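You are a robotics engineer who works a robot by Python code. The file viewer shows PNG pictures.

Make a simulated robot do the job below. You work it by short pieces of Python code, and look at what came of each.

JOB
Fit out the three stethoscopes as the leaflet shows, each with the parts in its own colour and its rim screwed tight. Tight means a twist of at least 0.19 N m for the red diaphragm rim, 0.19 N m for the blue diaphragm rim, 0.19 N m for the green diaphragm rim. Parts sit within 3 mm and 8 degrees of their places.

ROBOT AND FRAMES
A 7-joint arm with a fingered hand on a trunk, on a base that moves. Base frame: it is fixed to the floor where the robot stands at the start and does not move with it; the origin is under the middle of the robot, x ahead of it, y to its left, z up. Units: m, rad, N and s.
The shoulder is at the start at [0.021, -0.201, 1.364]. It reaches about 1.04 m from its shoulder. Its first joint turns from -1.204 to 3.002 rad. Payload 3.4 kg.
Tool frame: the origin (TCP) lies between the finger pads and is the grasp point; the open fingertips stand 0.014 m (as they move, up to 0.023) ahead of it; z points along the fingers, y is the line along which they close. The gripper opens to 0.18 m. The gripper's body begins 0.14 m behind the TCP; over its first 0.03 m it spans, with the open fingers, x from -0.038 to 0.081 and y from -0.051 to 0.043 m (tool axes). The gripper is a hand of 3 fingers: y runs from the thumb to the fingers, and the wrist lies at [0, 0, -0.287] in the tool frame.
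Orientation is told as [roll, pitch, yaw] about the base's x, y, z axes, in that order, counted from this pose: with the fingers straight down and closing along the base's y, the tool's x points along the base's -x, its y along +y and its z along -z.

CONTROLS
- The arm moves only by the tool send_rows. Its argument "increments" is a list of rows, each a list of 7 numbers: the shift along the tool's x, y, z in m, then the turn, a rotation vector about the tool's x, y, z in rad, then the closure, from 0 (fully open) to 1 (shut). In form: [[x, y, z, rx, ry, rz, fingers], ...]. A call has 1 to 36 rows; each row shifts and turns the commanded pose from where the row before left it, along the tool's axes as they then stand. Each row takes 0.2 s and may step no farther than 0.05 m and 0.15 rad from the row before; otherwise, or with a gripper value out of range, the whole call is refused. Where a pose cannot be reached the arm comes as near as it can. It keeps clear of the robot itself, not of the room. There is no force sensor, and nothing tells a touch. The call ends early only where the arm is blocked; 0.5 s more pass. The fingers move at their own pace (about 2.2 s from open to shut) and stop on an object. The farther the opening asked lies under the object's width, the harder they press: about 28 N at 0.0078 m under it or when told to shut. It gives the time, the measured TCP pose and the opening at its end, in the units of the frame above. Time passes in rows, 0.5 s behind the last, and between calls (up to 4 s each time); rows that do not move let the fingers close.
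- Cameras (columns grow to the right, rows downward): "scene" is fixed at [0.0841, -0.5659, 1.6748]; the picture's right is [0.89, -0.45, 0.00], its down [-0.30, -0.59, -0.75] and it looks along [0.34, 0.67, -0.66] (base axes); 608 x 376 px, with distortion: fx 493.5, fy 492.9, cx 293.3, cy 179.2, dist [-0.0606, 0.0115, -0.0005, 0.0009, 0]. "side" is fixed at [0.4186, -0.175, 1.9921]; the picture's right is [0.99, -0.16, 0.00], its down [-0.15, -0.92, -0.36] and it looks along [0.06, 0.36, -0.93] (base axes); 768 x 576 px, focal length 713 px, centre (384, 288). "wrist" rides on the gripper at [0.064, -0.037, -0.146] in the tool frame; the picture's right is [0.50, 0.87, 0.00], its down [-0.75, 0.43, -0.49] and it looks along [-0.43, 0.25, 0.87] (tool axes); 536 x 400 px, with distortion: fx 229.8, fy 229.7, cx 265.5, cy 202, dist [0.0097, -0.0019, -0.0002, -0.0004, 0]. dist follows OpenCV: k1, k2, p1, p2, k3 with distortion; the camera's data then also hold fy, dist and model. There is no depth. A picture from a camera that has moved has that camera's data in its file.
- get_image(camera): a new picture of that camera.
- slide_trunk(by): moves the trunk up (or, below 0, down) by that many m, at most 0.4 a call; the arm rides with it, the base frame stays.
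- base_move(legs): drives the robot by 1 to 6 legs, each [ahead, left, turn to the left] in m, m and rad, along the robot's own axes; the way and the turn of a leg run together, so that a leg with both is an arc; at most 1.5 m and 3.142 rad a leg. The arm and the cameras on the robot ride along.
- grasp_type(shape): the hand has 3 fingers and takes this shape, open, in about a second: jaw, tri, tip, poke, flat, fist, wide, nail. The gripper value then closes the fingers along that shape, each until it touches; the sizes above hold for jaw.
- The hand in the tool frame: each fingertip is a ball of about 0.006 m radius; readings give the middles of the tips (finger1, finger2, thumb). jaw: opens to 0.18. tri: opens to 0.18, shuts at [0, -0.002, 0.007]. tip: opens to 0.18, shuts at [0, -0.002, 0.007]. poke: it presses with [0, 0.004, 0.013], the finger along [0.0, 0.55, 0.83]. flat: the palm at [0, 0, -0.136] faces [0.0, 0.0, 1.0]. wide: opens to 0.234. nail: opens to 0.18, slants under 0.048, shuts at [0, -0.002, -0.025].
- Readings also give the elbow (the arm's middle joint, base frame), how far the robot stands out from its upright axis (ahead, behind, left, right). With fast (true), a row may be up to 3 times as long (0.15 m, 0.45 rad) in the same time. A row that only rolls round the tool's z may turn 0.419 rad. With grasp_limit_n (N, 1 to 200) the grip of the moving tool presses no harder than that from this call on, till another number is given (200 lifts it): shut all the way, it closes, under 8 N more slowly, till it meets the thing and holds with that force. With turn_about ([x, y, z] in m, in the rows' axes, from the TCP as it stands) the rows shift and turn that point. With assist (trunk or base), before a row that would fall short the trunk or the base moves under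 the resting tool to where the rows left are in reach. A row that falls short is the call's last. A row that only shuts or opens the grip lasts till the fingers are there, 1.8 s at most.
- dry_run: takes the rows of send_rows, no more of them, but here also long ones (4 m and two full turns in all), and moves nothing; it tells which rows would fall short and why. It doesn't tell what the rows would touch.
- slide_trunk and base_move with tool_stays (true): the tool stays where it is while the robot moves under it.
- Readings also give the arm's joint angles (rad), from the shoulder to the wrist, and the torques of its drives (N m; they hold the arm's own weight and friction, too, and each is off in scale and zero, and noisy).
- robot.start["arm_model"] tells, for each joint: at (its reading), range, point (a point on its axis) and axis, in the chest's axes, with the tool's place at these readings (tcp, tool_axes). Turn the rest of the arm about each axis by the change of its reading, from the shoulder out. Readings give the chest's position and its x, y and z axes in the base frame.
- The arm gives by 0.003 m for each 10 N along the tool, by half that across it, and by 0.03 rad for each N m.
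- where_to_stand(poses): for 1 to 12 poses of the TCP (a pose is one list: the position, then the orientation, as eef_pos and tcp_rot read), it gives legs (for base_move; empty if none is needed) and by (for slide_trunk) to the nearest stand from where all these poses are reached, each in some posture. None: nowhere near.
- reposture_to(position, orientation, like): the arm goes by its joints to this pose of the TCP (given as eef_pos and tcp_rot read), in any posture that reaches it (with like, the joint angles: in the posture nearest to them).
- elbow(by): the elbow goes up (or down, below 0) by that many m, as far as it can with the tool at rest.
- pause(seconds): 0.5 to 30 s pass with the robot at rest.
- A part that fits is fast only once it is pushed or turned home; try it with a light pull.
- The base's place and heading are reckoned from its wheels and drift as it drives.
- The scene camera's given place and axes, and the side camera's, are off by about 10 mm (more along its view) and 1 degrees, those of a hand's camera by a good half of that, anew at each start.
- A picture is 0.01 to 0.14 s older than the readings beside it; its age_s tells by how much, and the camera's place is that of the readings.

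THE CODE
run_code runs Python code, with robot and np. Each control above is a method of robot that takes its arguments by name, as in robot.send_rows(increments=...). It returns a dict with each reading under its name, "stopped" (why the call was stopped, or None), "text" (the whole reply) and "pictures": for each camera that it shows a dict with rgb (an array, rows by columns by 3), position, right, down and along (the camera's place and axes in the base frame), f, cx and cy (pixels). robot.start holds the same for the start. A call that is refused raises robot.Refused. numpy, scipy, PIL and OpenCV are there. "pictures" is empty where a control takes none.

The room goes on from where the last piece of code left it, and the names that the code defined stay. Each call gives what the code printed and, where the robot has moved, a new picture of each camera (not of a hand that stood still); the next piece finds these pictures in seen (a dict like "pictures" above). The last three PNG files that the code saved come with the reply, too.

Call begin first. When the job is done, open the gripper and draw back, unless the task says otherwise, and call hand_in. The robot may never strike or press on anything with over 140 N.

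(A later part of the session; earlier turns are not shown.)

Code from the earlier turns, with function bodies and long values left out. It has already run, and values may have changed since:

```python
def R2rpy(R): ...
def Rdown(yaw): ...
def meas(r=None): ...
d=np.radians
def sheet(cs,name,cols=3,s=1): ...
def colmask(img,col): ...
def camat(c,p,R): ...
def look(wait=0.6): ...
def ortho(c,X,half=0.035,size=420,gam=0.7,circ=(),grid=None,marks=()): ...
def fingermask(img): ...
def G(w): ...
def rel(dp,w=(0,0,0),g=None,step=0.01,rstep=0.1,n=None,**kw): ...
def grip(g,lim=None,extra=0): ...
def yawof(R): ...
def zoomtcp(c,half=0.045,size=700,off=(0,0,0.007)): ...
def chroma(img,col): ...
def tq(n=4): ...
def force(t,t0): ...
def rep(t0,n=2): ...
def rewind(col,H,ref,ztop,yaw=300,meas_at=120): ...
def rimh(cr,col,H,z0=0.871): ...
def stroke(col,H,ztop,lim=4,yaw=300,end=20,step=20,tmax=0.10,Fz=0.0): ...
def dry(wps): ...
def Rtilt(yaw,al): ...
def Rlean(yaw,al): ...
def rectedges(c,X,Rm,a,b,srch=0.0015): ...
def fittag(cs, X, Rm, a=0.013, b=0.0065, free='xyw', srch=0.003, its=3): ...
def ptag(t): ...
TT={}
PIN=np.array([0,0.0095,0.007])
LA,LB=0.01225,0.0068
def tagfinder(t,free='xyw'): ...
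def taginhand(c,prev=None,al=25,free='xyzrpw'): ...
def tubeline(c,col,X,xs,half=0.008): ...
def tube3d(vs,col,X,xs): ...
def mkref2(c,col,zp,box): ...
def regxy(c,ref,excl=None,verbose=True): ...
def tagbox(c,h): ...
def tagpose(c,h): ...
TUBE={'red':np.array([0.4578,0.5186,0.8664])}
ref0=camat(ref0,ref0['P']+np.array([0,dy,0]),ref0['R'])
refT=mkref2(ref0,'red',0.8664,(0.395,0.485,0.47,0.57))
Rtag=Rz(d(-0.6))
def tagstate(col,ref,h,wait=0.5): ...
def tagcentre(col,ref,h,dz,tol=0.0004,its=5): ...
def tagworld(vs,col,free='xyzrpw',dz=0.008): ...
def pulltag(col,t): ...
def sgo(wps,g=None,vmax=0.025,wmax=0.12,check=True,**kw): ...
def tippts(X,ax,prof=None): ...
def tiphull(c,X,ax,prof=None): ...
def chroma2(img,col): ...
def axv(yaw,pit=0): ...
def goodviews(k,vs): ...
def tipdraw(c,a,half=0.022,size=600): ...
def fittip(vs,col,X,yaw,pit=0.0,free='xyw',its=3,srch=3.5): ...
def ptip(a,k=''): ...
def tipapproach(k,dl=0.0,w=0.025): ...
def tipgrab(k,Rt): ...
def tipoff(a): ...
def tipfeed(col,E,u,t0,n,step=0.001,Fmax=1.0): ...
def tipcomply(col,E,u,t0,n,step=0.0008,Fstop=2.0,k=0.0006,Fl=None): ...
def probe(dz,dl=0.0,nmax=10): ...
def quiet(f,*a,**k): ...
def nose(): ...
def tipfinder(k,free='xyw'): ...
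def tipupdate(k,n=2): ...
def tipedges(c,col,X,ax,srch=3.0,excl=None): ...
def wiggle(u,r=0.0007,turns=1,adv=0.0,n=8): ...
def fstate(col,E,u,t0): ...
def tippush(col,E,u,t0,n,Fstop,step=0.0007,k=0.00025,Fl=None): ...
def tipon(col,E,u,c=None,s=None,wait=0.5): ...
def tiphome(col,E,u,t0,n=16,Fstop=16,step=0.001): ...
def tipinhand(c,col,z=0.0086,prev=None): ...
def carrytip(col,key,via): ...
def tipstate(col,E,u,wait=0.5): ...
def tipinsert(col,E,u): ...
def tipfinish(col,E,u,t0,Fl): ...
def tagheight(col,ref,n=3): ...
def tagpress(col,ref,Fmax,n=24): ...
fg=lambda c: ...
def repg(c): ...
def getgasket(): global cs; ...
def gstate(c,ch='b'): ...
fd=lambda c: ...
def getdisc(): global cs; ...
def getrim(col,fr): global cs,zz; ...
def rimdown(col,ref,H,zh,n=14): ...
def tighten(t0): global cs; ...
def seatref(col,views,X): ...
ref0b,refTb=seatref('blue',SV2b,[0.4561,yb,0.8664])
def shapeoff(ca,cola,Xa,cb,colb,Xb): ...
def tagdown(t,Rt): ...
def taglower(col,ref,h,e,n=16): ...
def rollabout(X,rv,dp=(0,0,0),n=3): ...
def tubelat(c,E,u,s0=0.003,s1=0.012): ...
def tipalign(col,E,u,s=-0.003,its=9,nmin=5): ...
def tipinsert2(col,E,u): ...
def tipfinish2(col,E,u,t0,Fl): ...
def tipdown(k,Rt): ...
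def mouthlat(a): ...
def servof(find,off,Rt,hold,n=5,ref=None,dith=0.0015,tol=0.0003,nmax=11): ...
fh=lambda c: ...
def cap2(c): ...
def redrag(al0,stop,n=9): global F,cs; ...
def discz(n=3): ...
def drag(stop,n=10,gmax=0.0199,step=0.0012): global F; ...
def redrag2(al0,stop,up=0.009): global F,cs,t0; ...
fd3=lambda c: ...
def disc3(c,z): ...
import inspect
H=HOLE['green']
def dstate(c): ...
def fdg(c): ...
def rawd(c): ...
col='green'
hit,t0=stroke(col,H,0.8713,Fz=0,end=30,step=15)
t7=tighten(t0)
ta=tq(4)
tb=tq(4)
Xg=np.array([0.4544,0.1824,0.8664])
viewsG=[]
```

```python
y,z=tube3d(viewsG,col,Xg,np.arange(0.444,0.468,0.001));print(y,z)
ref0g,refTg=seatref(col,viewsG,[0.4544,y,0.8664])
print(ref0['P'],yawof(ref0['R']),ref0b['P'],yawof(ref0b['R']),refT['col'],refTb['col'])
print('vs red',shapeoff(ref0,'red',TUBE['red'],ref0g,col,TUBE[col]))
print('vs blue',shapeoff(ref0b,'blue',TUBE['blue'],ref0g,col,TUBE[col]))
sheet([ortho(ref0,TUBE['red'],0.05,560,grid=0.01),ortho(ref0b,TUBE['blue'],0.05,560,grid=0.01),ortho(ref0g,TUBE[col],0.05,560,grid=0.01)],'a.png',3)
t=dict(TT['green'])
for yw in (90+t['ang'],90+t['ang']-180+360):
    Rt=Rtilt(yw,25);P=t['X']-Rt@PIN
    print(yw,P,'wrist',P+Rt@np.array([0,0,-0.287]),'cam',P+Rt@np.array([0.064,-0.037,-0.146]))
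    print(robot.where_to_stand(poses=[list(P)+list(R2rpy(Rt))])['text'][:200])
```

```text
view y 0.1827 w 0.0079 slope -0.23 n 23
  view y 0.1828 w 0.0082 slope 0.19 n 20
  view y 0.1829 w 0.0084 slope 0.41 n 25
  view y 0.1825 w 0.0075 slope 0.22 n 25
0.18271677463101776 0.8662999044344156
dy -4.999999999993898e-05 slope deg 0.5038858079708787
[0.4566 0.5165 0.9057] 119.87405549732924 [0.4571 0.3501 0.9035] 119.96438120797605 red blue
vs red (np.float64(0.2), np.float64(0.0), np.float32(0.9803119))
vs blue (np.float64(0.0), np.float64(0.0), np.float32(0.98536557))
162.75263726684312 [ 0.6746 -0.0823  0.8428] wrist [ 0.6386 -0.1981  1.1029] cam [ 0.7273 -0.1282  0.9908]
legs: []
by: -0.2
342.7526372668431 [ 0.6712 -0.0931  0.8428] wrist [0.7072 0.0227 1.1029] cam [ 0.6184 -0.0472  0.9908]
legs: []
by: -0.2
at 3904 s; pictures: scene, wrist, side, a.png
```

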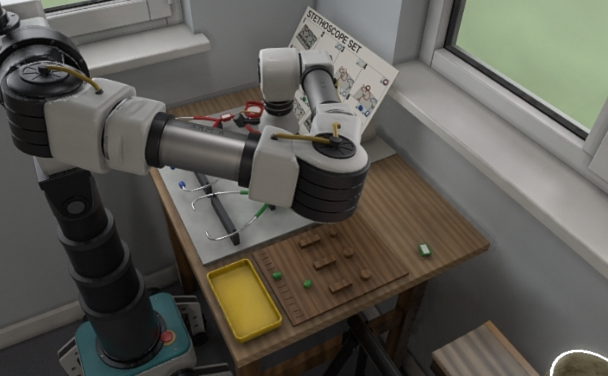

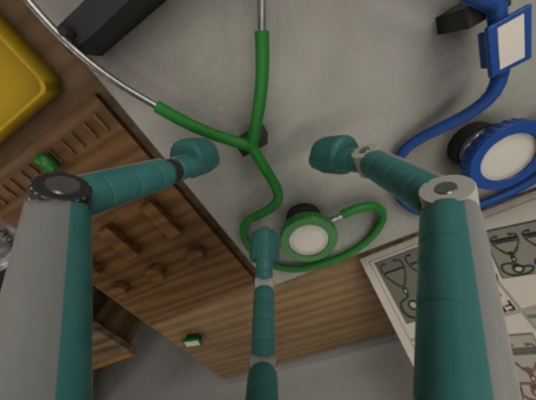

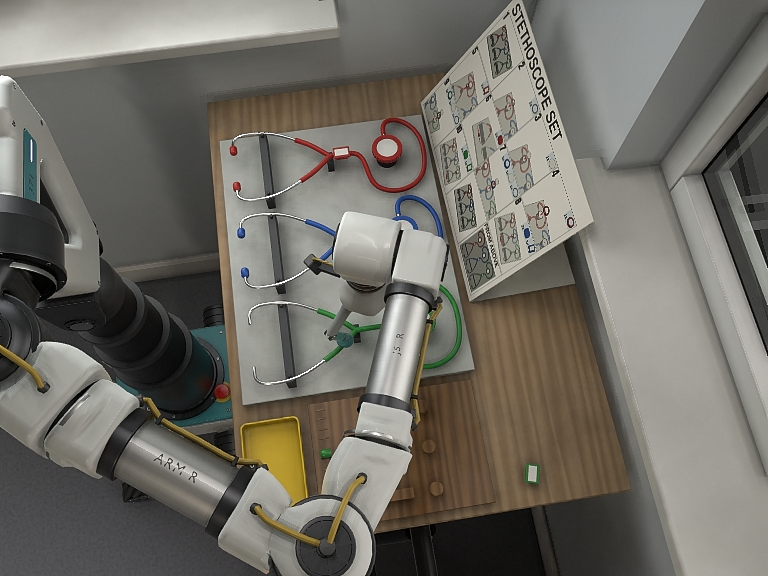

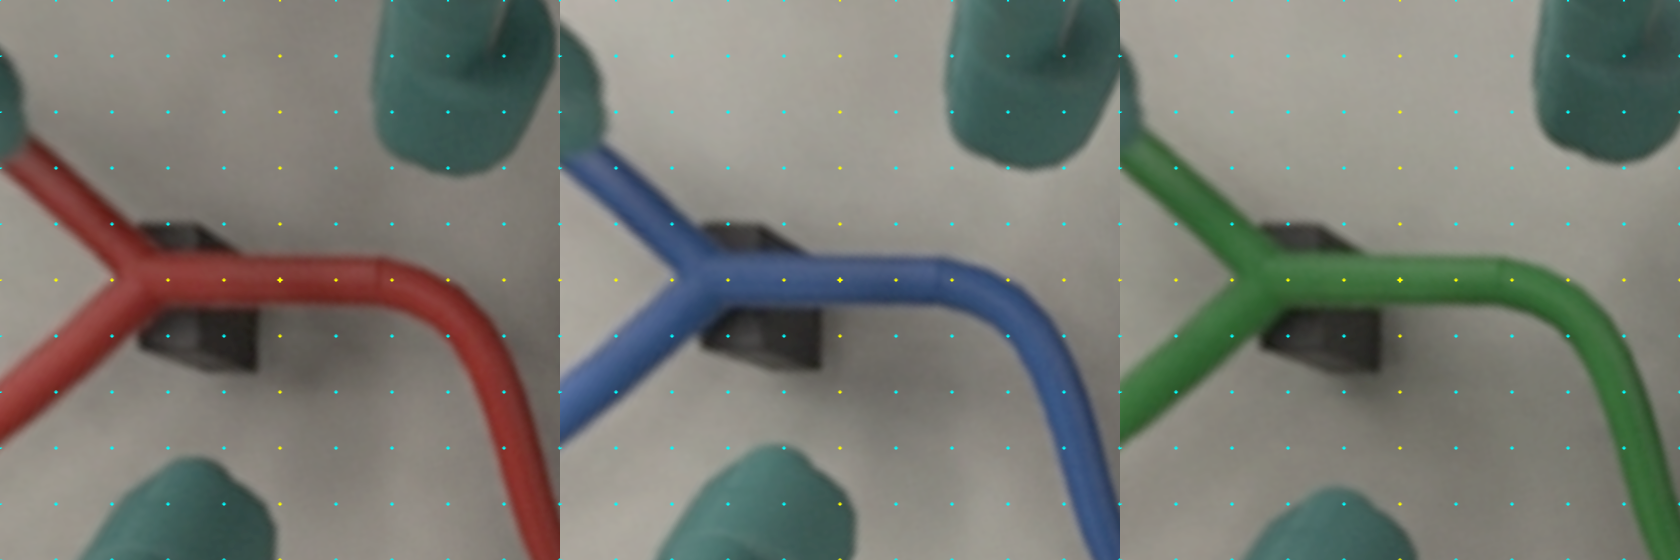

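```python
sgo([(np.array([0.455,0.1824,0.915]),Rdown(d(230)))],wmax=0.14)
sgo([(np.array([0.455,0.1824,0.92]),Rdown(d(163)))],wmax=0.14)
grip(G(0.036),lim=1.5,extra=1)
Rt=Rtilt(90+t['ang'],25)
wps=[(np.array([0.60,0.0,0.92]),Rtilt(90+t['ang'],15)),(t['X']+[0,0,0.04]-Rt@PIN,Rt)]
print(dry(wps+[(t['X']+[0,0,-0.003]-Rt@PIN,Rt)]))
```

```text
every row is in reach
fingertips at the last pose, as now bent (base frame): [[0.691, -0.098, 0.828], [0.651, -0.085, 0.829], [0.681, -0.059, 0.844]]
at 3912 s; pictures: scene, wrist, side
```

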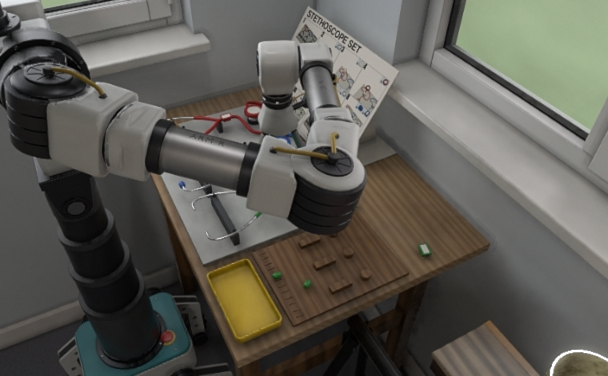

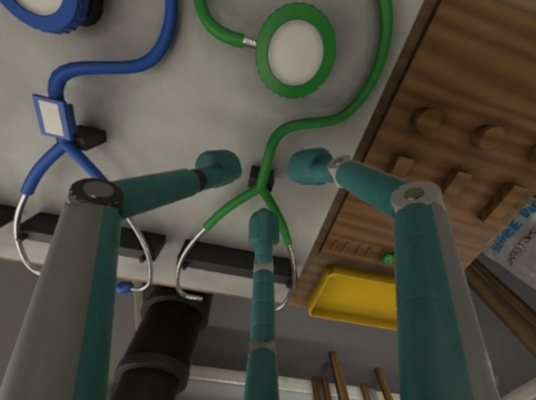

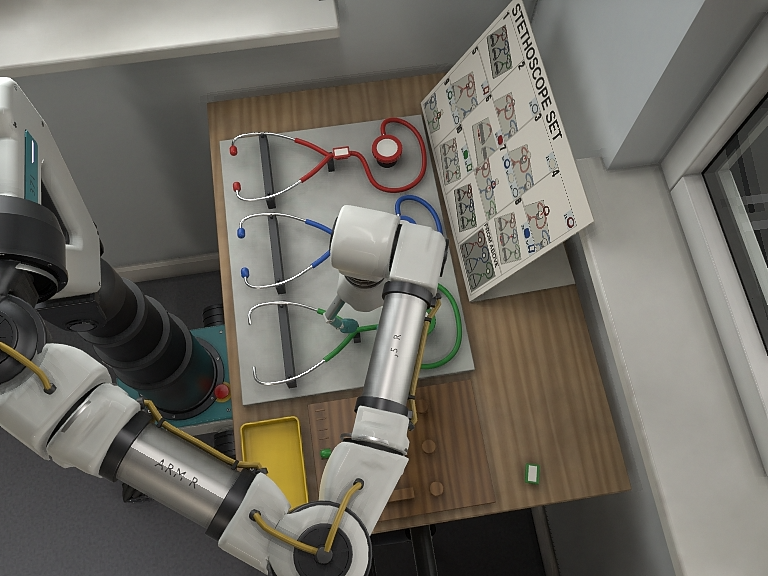

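```python
sgo(wps,vmax=0.03,wmax=0.1)
c=look(0.6)
a=fittag([c],t['X'],t['R'],LA,LB,free='xyw',srch=0.004);ptag(a)
t.update(X=a['X'],R=a['R'],ang=a['ang'])
sheet([ortho(c,t['X'],0.04,600,grid=0.01),zoomtcp(c,0.06,600)],'a.png',2)
```

```text
tag [ 0.673  -0.0874  0.8325] ang 72.6 n [-0.  0.  1.] a,b 12.25 6.80 res 0.00 58
at 3917 s; pictures: scene, wrist, side, a.png
```

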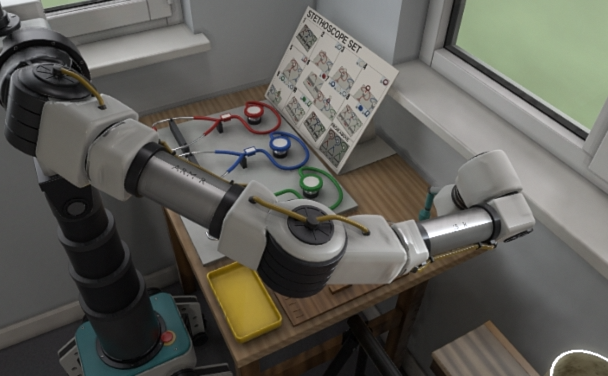

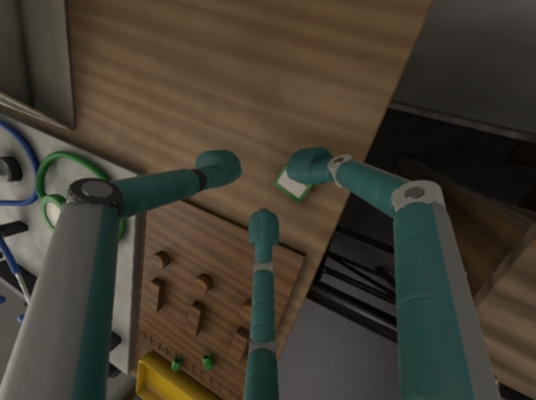

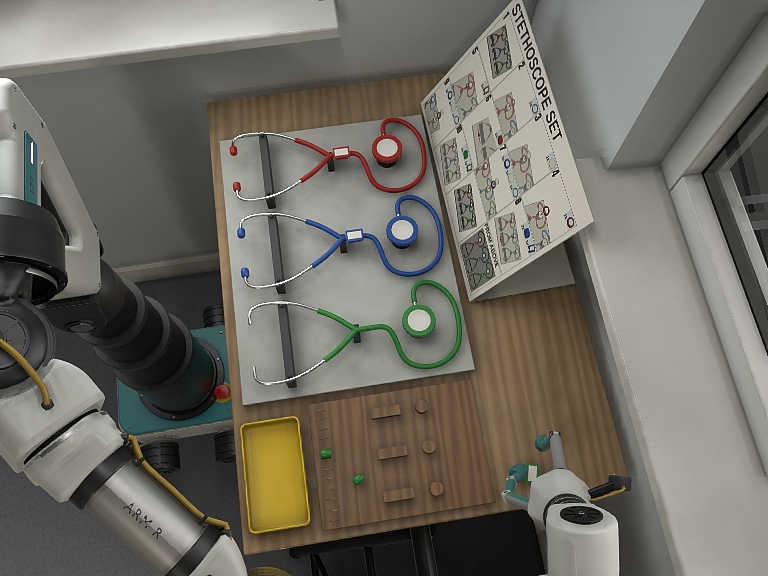

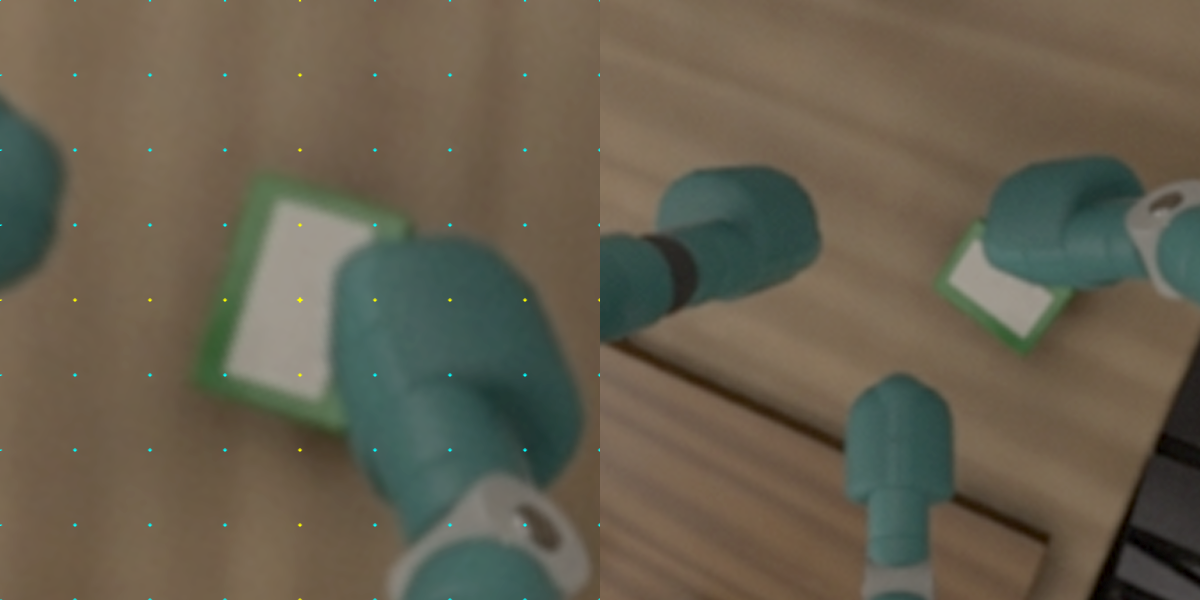

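```python
Rt=Rtilt(90+t['ang'],25)
sgo([(t['X']+[0,0,0.018]-Rt@PIN,Rt)],vmax=0.012)
c=tagdown(t,Rt)
cs=[]
h=taginhand(look(0))
sheet([zoomtcp(c,0.05,600)],'a.png',1)
```

```text
tag [ 0.6731 -0.0887  0.8325] ang 72.7 n [-0.  0.  1.] a,b 12.24 6.69 res 0.09 88
servo err mm [ 1.16 -0.   -1.41] rot [-0.0023  0.0016  0.0035]
  tag [ 0.6722 -0.0885  0.8325] ang 72.8 n [-0.  0.  1.] a,b 12.24 6.71 res 0.09 88
servo err mm [-0.19  0.03 -0.28] rot [-0.0025  0.0012  0.0037]
  tag [ 0.6722 -0.0886  0.8325] ang 72.8 n [-0.  0.  1.] a,b 12.24 6.72 res 0.09 88
servo err mm [ -0.24  -0.2  -12.28] rot [-0.0025  0.0012  0.0036]
  tag [ 0.6736 -0.0887  0.8325] ang 72.8 n [-0.  0.  1.] a,b 12.24 6.72 res 0.09 88
servo err mm [-0.13 -0.06  0.38] rot [-0.0025  0.0013  0.0037]
  tag [ 0.6735 -0.0887  0.8325] ang 72.8 n [-0.  0.  1.] a,b 12.24 6.73 res 0.09 88
tag minus pinch [-0.1  0.  -3.7] F [-0.1 -0.3  0.2]
  tag [ 0.6724 -0.0882  0.8325] ang 72.8 n [-0.  0.  1.] a,b 12.25 6.75 res 0.09 88
tag minus pinch [ 0.1  0.4 -2.6] F [-0.  -0.2  0.1]
  tag [ 0.6733 -0.0883  0.8325] ang 72.7 n [-0.  0.  1.] a,b 12.25 6.73 res 0.09 88
tag minus pinch [-0.2  0.1 -0.1] F [ 0.1  0.1 -0.2]
  tag [ 0.6733 -0.0885  0.8325] ang 72.8 n [-0.  0.  1.] a,b 12.24 6.72 res 0.09 88
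tag minus pinch [-0.2  0.7  2.6] F [ 0.1  0.1 -0.1]
[[ -3.2215 -21.7236  -3.7134]
 [ -2.6521  19.6749  -3.9408]
 [ 30.3079  -0.33    12.3129]]
t 3931 in hand: off(tag axes) mm [0.8 1.1 1.1] rot deg [-2.  -0.1  0.2] res 0.00 88 R [24.6 23.4 24.8]
at 3931 s; pictures: scene, wrist, side, a.png
```

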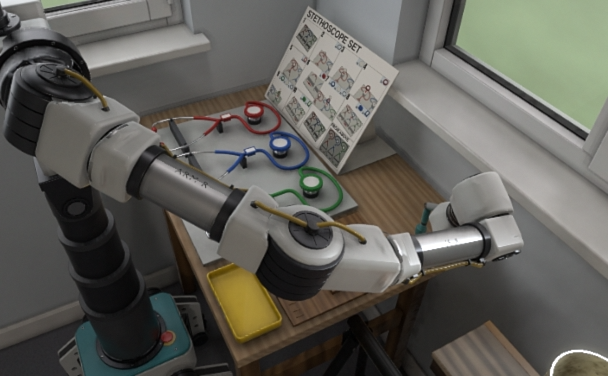

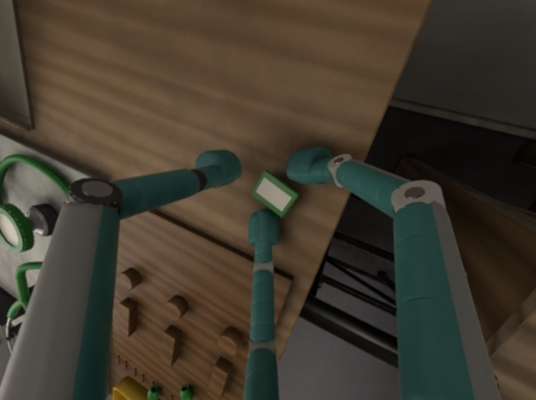

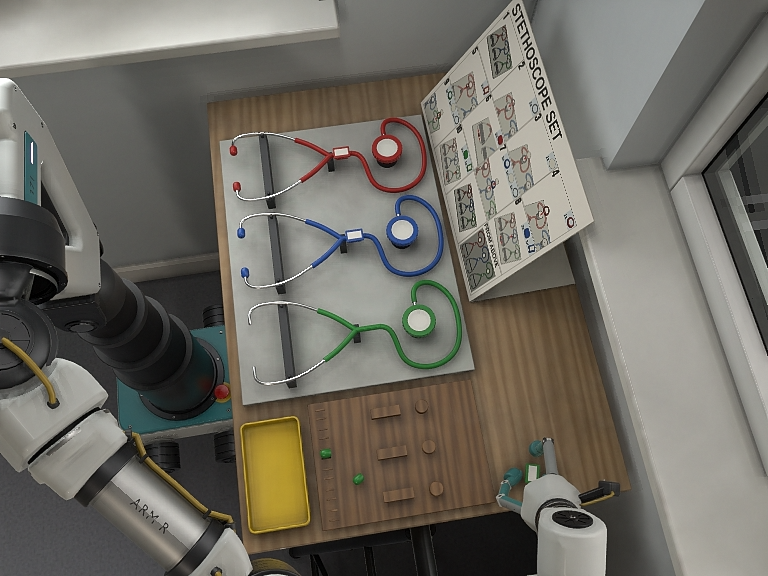

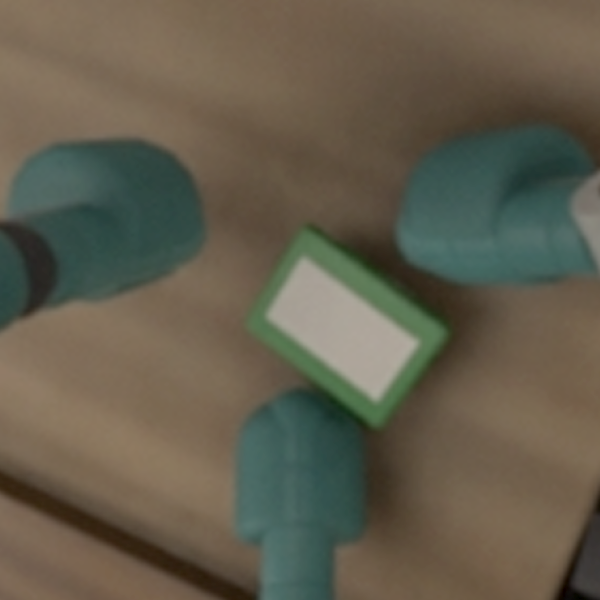

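```python
grip(G(0.020),lim=1.5,extra=2)
h=taginhand(look(0.5),h)
rel([0,0,0.004],step=0.002)
h=taginhand(look(0.5),h)
h=taginhand(look(3),h)
sheet([zoomtcp(x,0.05,440) for x in cs],'a.png',4)
```

```text
t 3938 in hand: off(tag axes) mm [ 2.7 -0.4  2.3] rot deg [-2.8  0.9  0. ] res 0.00 88 R [18.7 16.2 16.1]
t 3939 in hand: off(tag axes) mm [ 2.7 -0.4  2.3] rot deg [-2.7  0.9  0. ] res 0.00 88 R [18.7 16.2 16.1]
t 3942 in hand: off(tag axes) mm [ 2.7 -0.3  2.2] rot deg [-2.4  0.6  0. ] res 0.00 88 R [18.7 16.2 16.1]
at 3942 s; pictures: scene, wrist, side, a.png
```

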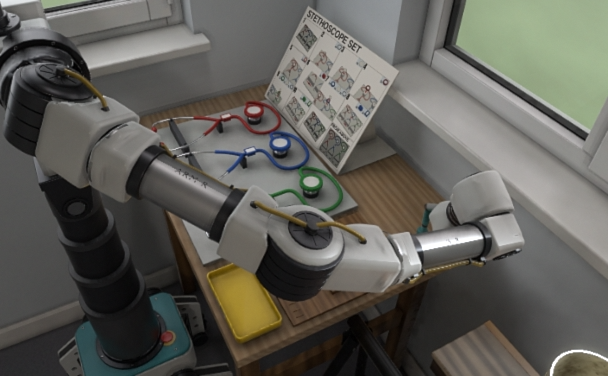

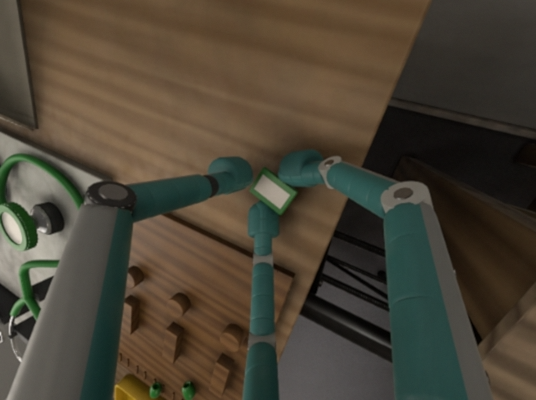

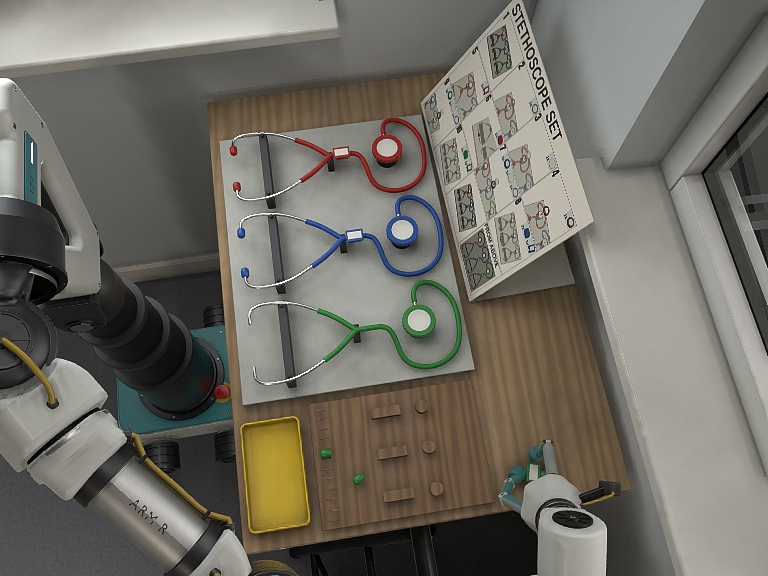

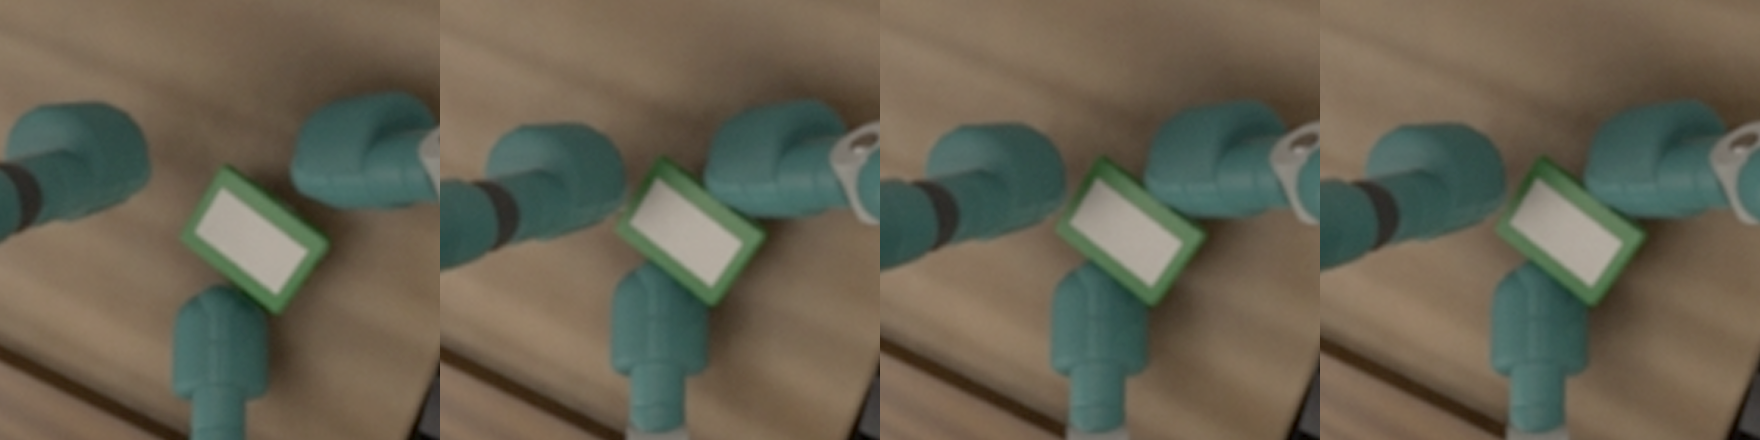

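```python
p,R=meas()
Rt=Rtag@h[1].T
Ph=TUBE[col]+[0,0,0.024]-Rt@h[0]
wps=[(np.array([0.665,-0.03,0.852]),R),(np.array([0.655,0.0,0.915]),R),(np.array([0.55,0.07,0.92]),Rtilt(120,25)),(np.r_[Ph[:2],0.92],Rt),(Ph,Rt)]
print(dry(wps+[(Ph-[0,0,0.018],Rt)]))
```

```text
every row is in reach
fingertips at the last pose, as now bent (base frame): [[0.453, 0.167, 0.87], [0.453, 0.199, 0.871], [0.474, 0.184, 0.882]]
at 3942 s; pictures: scene, wrist, side
```

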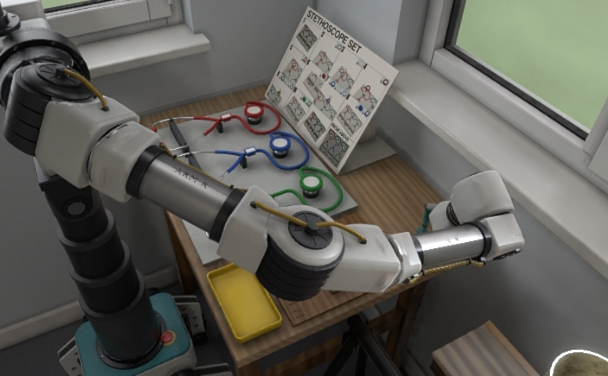

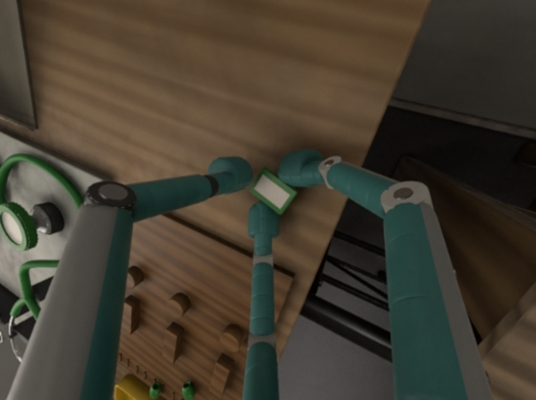

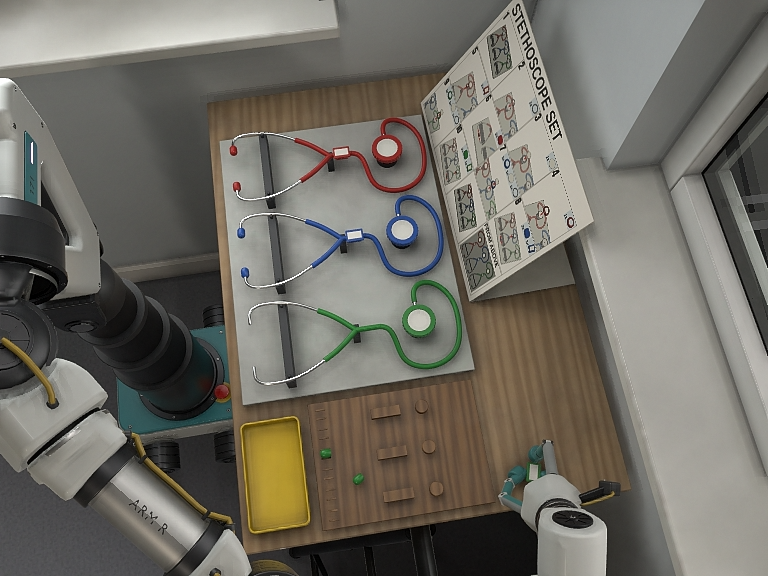

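```python
c_t=cs[0];cc=camat(c_t,c_t['P']+np.array([0,0,0.0006]),c_t['R'])
a=fittag([cc],t['X'],t['R'],LA,LB,free='xyws');ptag(a)
LA0,LB0=LA,LB
LA,LB=float(a['a']),float(a['b'])
cs0=list(cs);cs=[]
taginhand(cs0[0]);h=taginhand(cs0[-1],h)
Rt=Rtag@h[1].T
Ph=TUBE[col]+[0,0,0.024]-Rt@h[0]
wps=[(np.array([0.665,-0.03,0.852]),R),(np.array([0.655,0.0,0.915]),R),(np.array([0.55,0.07,0.92]),Rtilt(120,25)),(np.r_[Ph[:2],0.92],Rt),(Ph,Rt)]
sgo(wps,vmax=0.016,wmax=0.08)
h,e,cr=tagstate(col,refTg,h)
sheet([zoomtcp(cr,0.05,600)],'a.png',1)
```

```text
tag [ 0.673  -0.0884  0.8325] ang 72.8 n [-0.  0.  1.] a,b 12.19 6.66 res 0.00 88
t 3942 in hand: off(tag axes) mm [0.7 0.8 1.7] rot deg [ 0.2 -0.2  0.2] res 0.01 88 R [24.6 23.4 24.8]
t 3942 in hand: off(tag axes) mm [ 2.5 -0.8  3.2] rot deg [-0.7  1.2  0.3] res 0.01 88 R [18.7 16.2 16.1]
t 3954 in hand: off(tag axes) mm [ 2.5 -0.8  3.1] rot deg [0.1 1.7 0.1] res 0.00 88 R [18.7 16.2 16.1]
   tag-seat mm [ 1.  -1.1 25.2] rot [ 1.2  0.4 -0.5]
at 3954 s; pictures: scene, wrist, side, a.png
```

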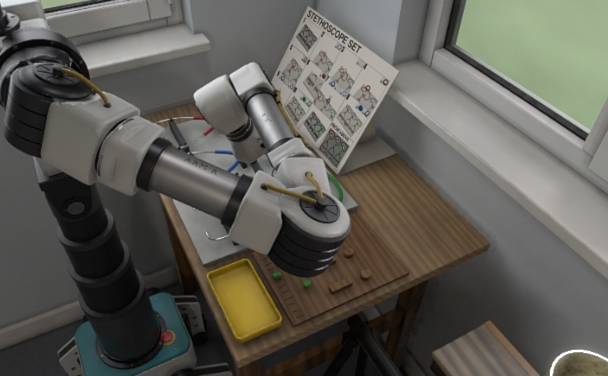

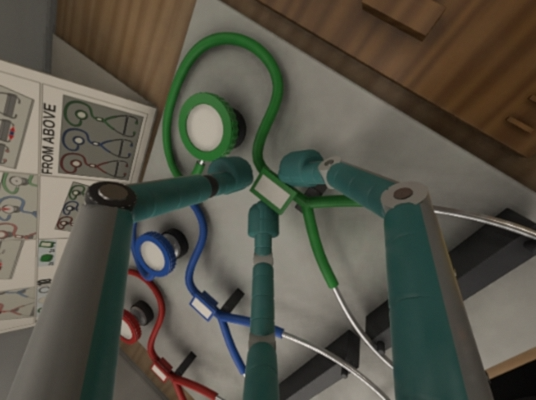

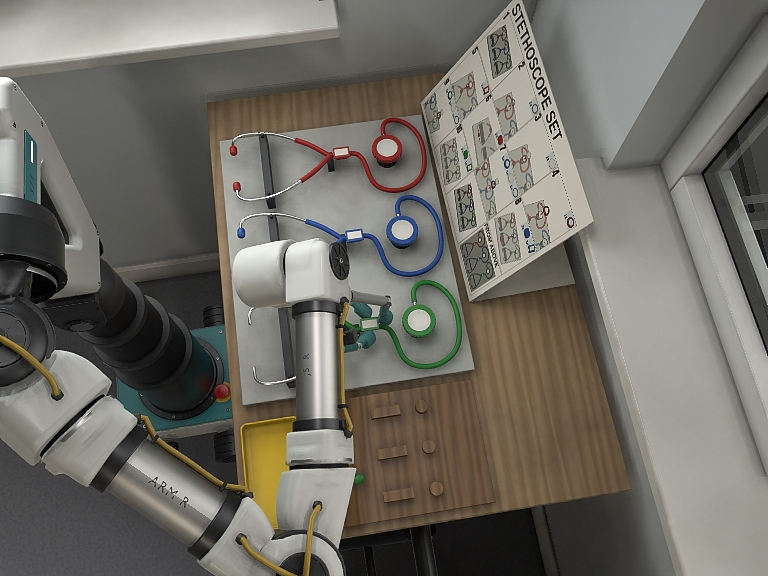

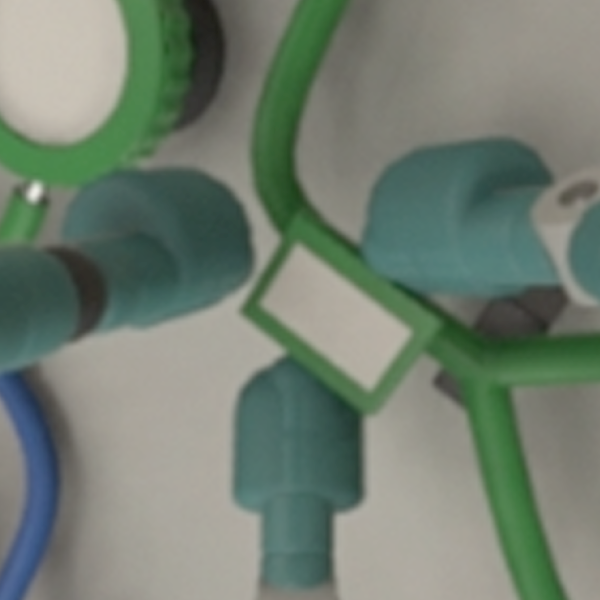

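```python
h,e=tagcentre(col,refTg,h,0.0185)
t0=tq(3)
for i in range(12):
    rel([-e[0]*0.3,-e[1]*0.3,-0.0011]);F=force(tq(2),t0);print('F',F.round(1));h,e,cr=tagstate(col,refTg,h,0)
    if np.linalg.norm(F)>1.2 or e[2]<0.0102: break
sheet([zoomtcp(cr,0.05,600)],'a.png',1)
```

```text
t 3954 in hand: off(tag axes) mm [ 2.5 -0.8  3.2] rot deg [0.  1.8 0. ] res 0.00 88 R [18.7 16.2 16.1]
   tag-seat mm [ 0.9 -1.2 25.4] rot [ 1.   0.5 -0.6]
t 3955 in hand: off(tag axes) mm [ 2.5 -0.7  3. ] rot deg [ 0.1  1.5 -0.1] res 0.00 88 R [18.7 16.2 16.1]
   tag-seat mm [-0.3  0.2 19.8] rot [ 1.1  0.3 -0.7]
F [-0.   0.2  0. ]
t 3958 in hand: off(tag axes) mm [ 2.5 -0.7  2.9] rot deg [ 0.1  1.3 -0.1] res 0.00 88 R [18.7 16.2 16.1]
   tag-seat mm [-0.   0.1 17.3] rot [ 1.1  0.1 -0.7]
F [-0.   0.1  0.3]
t 3960 in hand: off(tag axes) mm [ 2.5 -0.7  3. ] rot deg [ 0.2  1.2 -0.2] res 0.00 88 R [18.7 16.2 16.1]
   tag-seat mm [-1.  -0.6 17.4] rot [ 1.3 -0.  -0.8]
F [-0.2 -0.2  0.4]
t 3961 in hand: off(tag axes) mm [ 2.5 -0.6  2.8] rot deg [ 0.4  1.  -0.3] res 0.01 88 R [18.7 16.2 16.1]
   tag-seat mm [ 0.  -0.1 17.2] rot [ 1.4 -0.3 -0.9]
F [ 0.1 -0.   0. ]
t 3963 in hand: off(tag axes) mm [ 2.4 -0.9  3.3] rot deg [-0.1  1.6  0.2] res 0.00 88 R [18.7 16.2 16.1]
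   tag-seat mm [ 0.4 -0.4 17.2] rot [ 0.9  0.3 -0.5]
F [ 0.1 -0.7  0. ]
t 3965 in hand: off(tag axes) mm [ 2.6 -1.   3.1] rot deg [-1.6  1.4  0.9] res 0.01 88 R [18.7 16.2 16.1]
   tag-seat mm [ 0.3  0.5 14.7] rot [-0.6  0.2  0.2]
F [0.1 0.1 0.2]
t 3966 in hand: off(tag axes) mm [ 2.7 -1.   3.2] rot deg [-0.3  2.7  0.4] res 0.00 88 R [18.7 16.2 16.1]
   tag-seat mm [ 0.4 -0.3 13.4] rot [ 0.7  1.5 -0.2]
F [ 0.  -0.6  0.9]
t 3968 in hand: off(tag axes) mm [ 2.7 -1.   3.4] rot deg [-1.7  1.1  0.8] res 0.00 88 R [18.7 16.2 16.1]
   tag-seat mm [ 0.1  0.3 12.2] rot [-0.8 -0.1  0.1]
F [ 0.1 -0.7  0.4]
t 3969 in hand: off(tag axes) mm [ 2.7 -1.1  3.6] rot deg [-2.1  1.6  1. ] res 0.01 88 R [18.7 16.2 16.1]
   tag-seat mm [ 0.1  0.2 12.4] rot [-1.2  0.4  0.3]
F [ 0.2  0.2 -0. ]
t 3971 in hand: off(tag axes) mm [ 2.7 -1.1  3.5] rot deg [-0.7  2.   0.4] res 0.01 88 R [18.7 16.2 16.1]
   tag-seat mm [ 0.3 -0.3 10.4] rot [ 0.2  0.7 -0.2]
F [ 0.3 -0.9  0.4]
t 3972 in hand: off(tag axes) mm [ 2.8 -1.2  3.5] rot deg [-1.7  1.8  0.7] res 0.00 88 R [18.7 16.2 16.1]
   tag-seat mm [ 0.  -0.   9.7] rot [-0.7  0.5  0.1]
at 3972 s; pictures: scene, wrist, side, a.png
```

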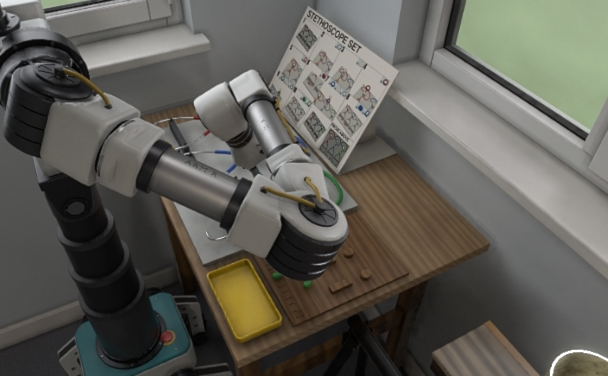

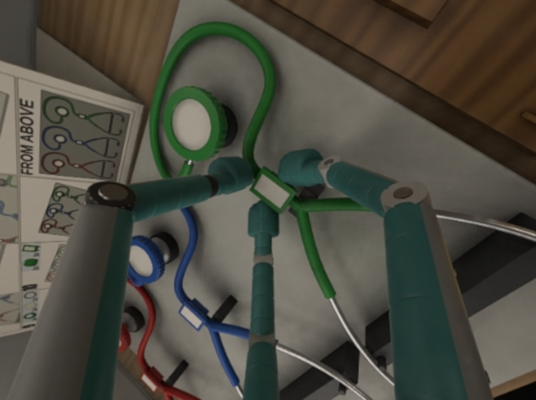

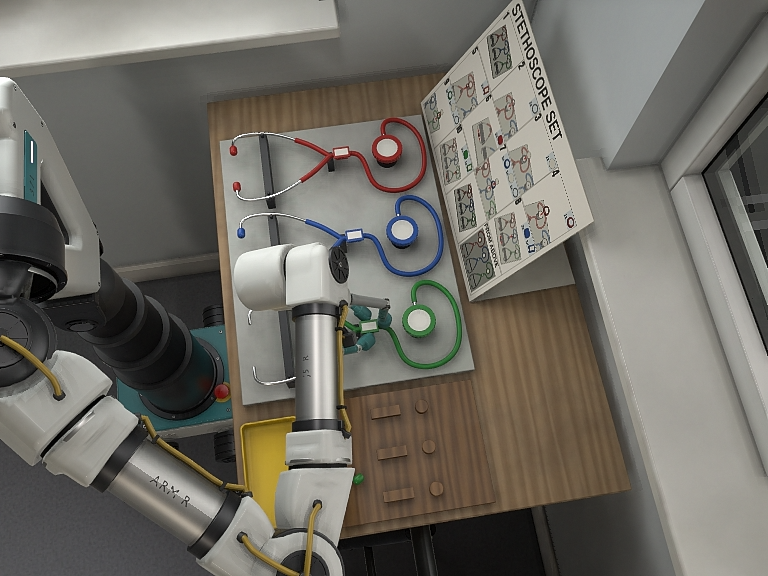

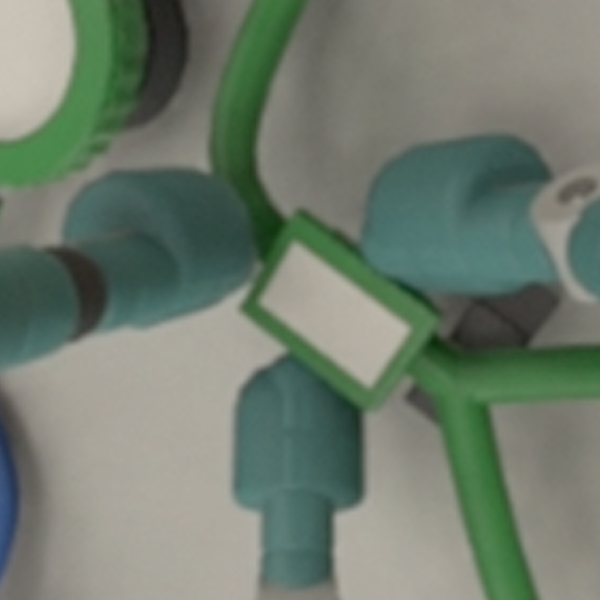

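```python
for i in range(3):
    rel([0,F[1]*0.0003,-0.0005]);F=force(tq(2),t0);print('F',F.round(1));h,e,cr=tagstate(col,refTg,h,0)
    if F[2]>0.9 or e[2]<0.0091: break
```

```text
F [ 0.3 -0.7  0.3]
t 3974 in hand: off(tag axes) mm [ 2.8 -1.3  3.6] rot deg [-2.2  2.1  0.8] res 0.00 88 R [18.7 16.2 16.1]
   tag-seat mm [-0.  -0.1  9.9] rot [-1.2  0.9  0.2]
F [ 0.8 -0.2  0.9]
t 3975 in hand: off(tag axes) mm [ 3.4 -0.9  4. ] rot deg [-1.8  0.9  0.6] res 0.00 88 R [18.7 16.5 16.1]
   tag-seat mm [-0.1  0.4  8.7] rot [-0.8 -0.3 -0. ]
at 3975 s; pictures: scene, wrist, side
```

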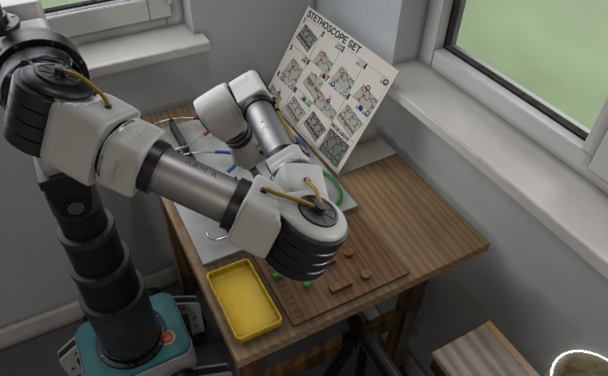

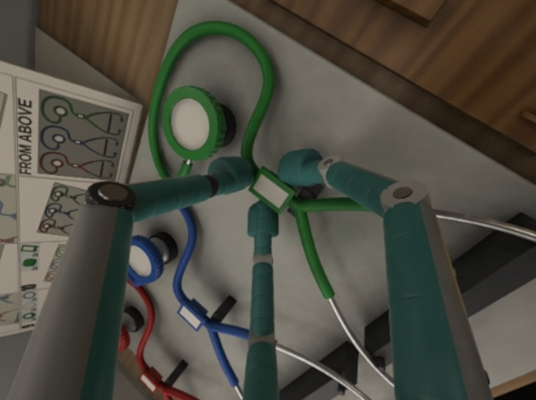

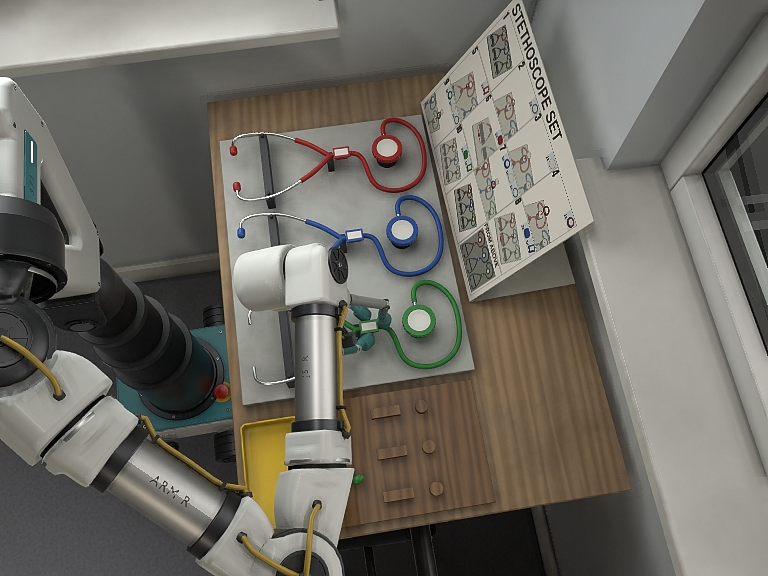

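```python
grip(G(0.034),lim=1.5,extra=2)
c=look(0.5);h2=taginhand(c,h)
rel([0,0,0.022],step=0.003)
sgo([(TUBE[col]+np.array([0,0,0.036]),Rdown(d(90)))],vmax=0.01,wmax=0.1)
c=look(0.6);cr=regxy(c,refTg,tagbox(dict(P=TUBE[col]+np.array([0,0,0.0088]),R=np.eye(3)),(np.zeros(3),Rtag)))
tt=tagworld([cr],col)
sheet([zoomtcp(c,0.05,600,off=(0,0,0.025))],'a.png',1)
```

```text
t 3977 in hand: off(tag axes) mm [ 3.1 -0.1  4.3] rot deg [-11.7   1.    0.6] res 0.00 88 R [22.7 23.2 22.4]
 regxy [-0.2  -0.91  0.01 -0.  ] 291 0.35
tag-seat mm [-0.4  1.7  7.5] rot [-10.7   0.6   0.1] res 0.02 88
at 3981 s; pictures: scene, wrist, side, a.png
```

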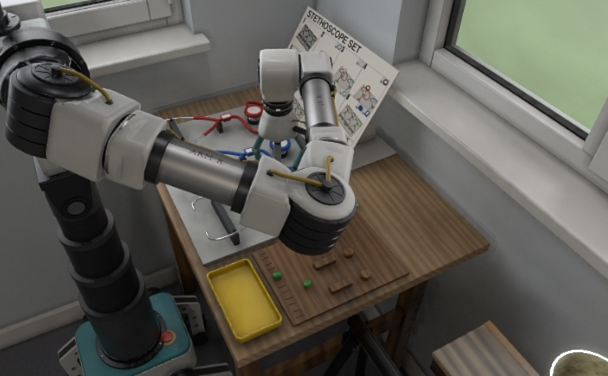

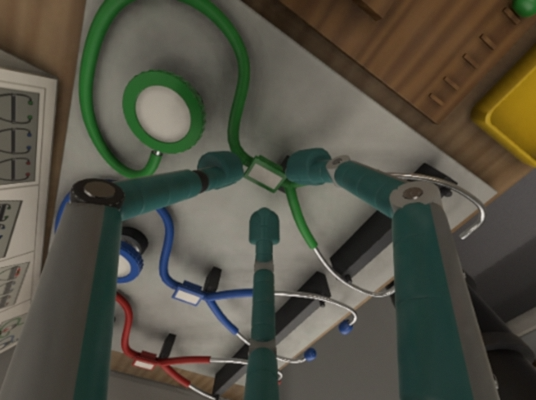

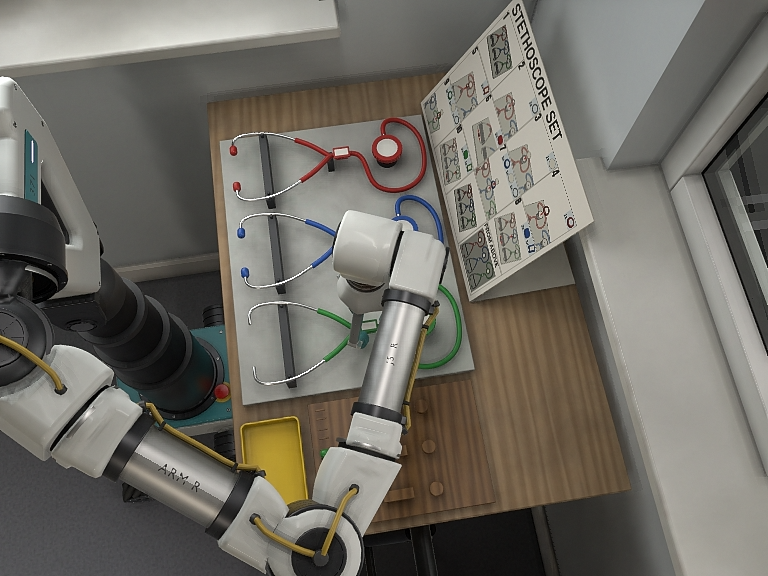

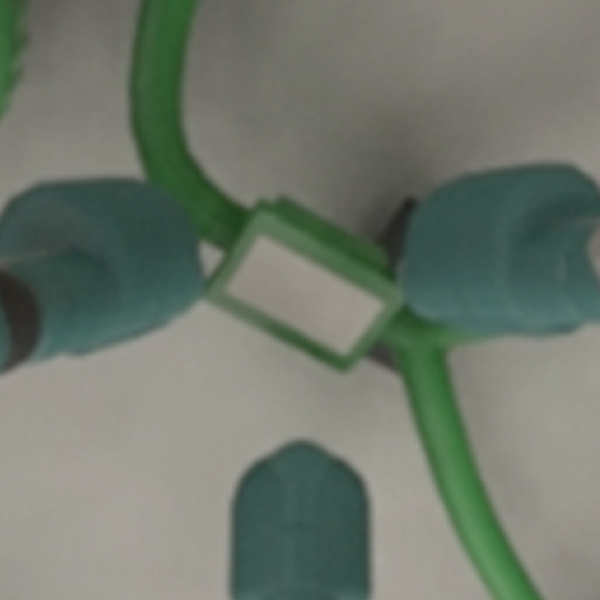

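```python
tagpress(col,refTg,1.8)
sgo([(TUBE[col]+np.array([0,0,0.036]),Rdown(d(90)))],vmax=0.01,wmax=0.1)
c=look(0.6);cr=regxy(c,refTg,tagbox(dict(P=TUBE[col]+np.array([0,0,0.0088]),R=np.eye(3)),(np.zeros(3),Rtag)))
tt=tagworld([cr],col)
sheet([zoomtcp(c,0.05,600,off=(0,0,0.025))],'a.png',1)
```

```text
regxy [ 1.69 -1.13 -0.05  0.01] 245 0.66
[ 1.0192 -2.5643  1.3601]
0 P [0.4537 0.1837 0.893 ] F [ 0.  -0.2  0. ] t7 0.14 [6.1 4.9 5.2]
1 P [0.4545 0.1836 0.8918] F [ 0.   0.1 -0.3] t7 0.14 [6.1 4.9 5.2]
2 P [0.4539 0.1842 0.8919] F [-0.2 -0.2  0.2] t7 0.17 [6.1 4.9 5.2]
3 P [0.4546 0.1831 0.8909] F [-0.  -0.1  3.1] t7 0.14 [6.1 4.9 5.2]
 regxy [-0.18  0.07  0.05 -0.01] 759 0.34
tag-seat mm [-0.2  0.2  8.6] rot [ 1.  -0.2 -0. ] res 0.00 88
at 4000 s; pictures: scene, wrist, side, a.png
```

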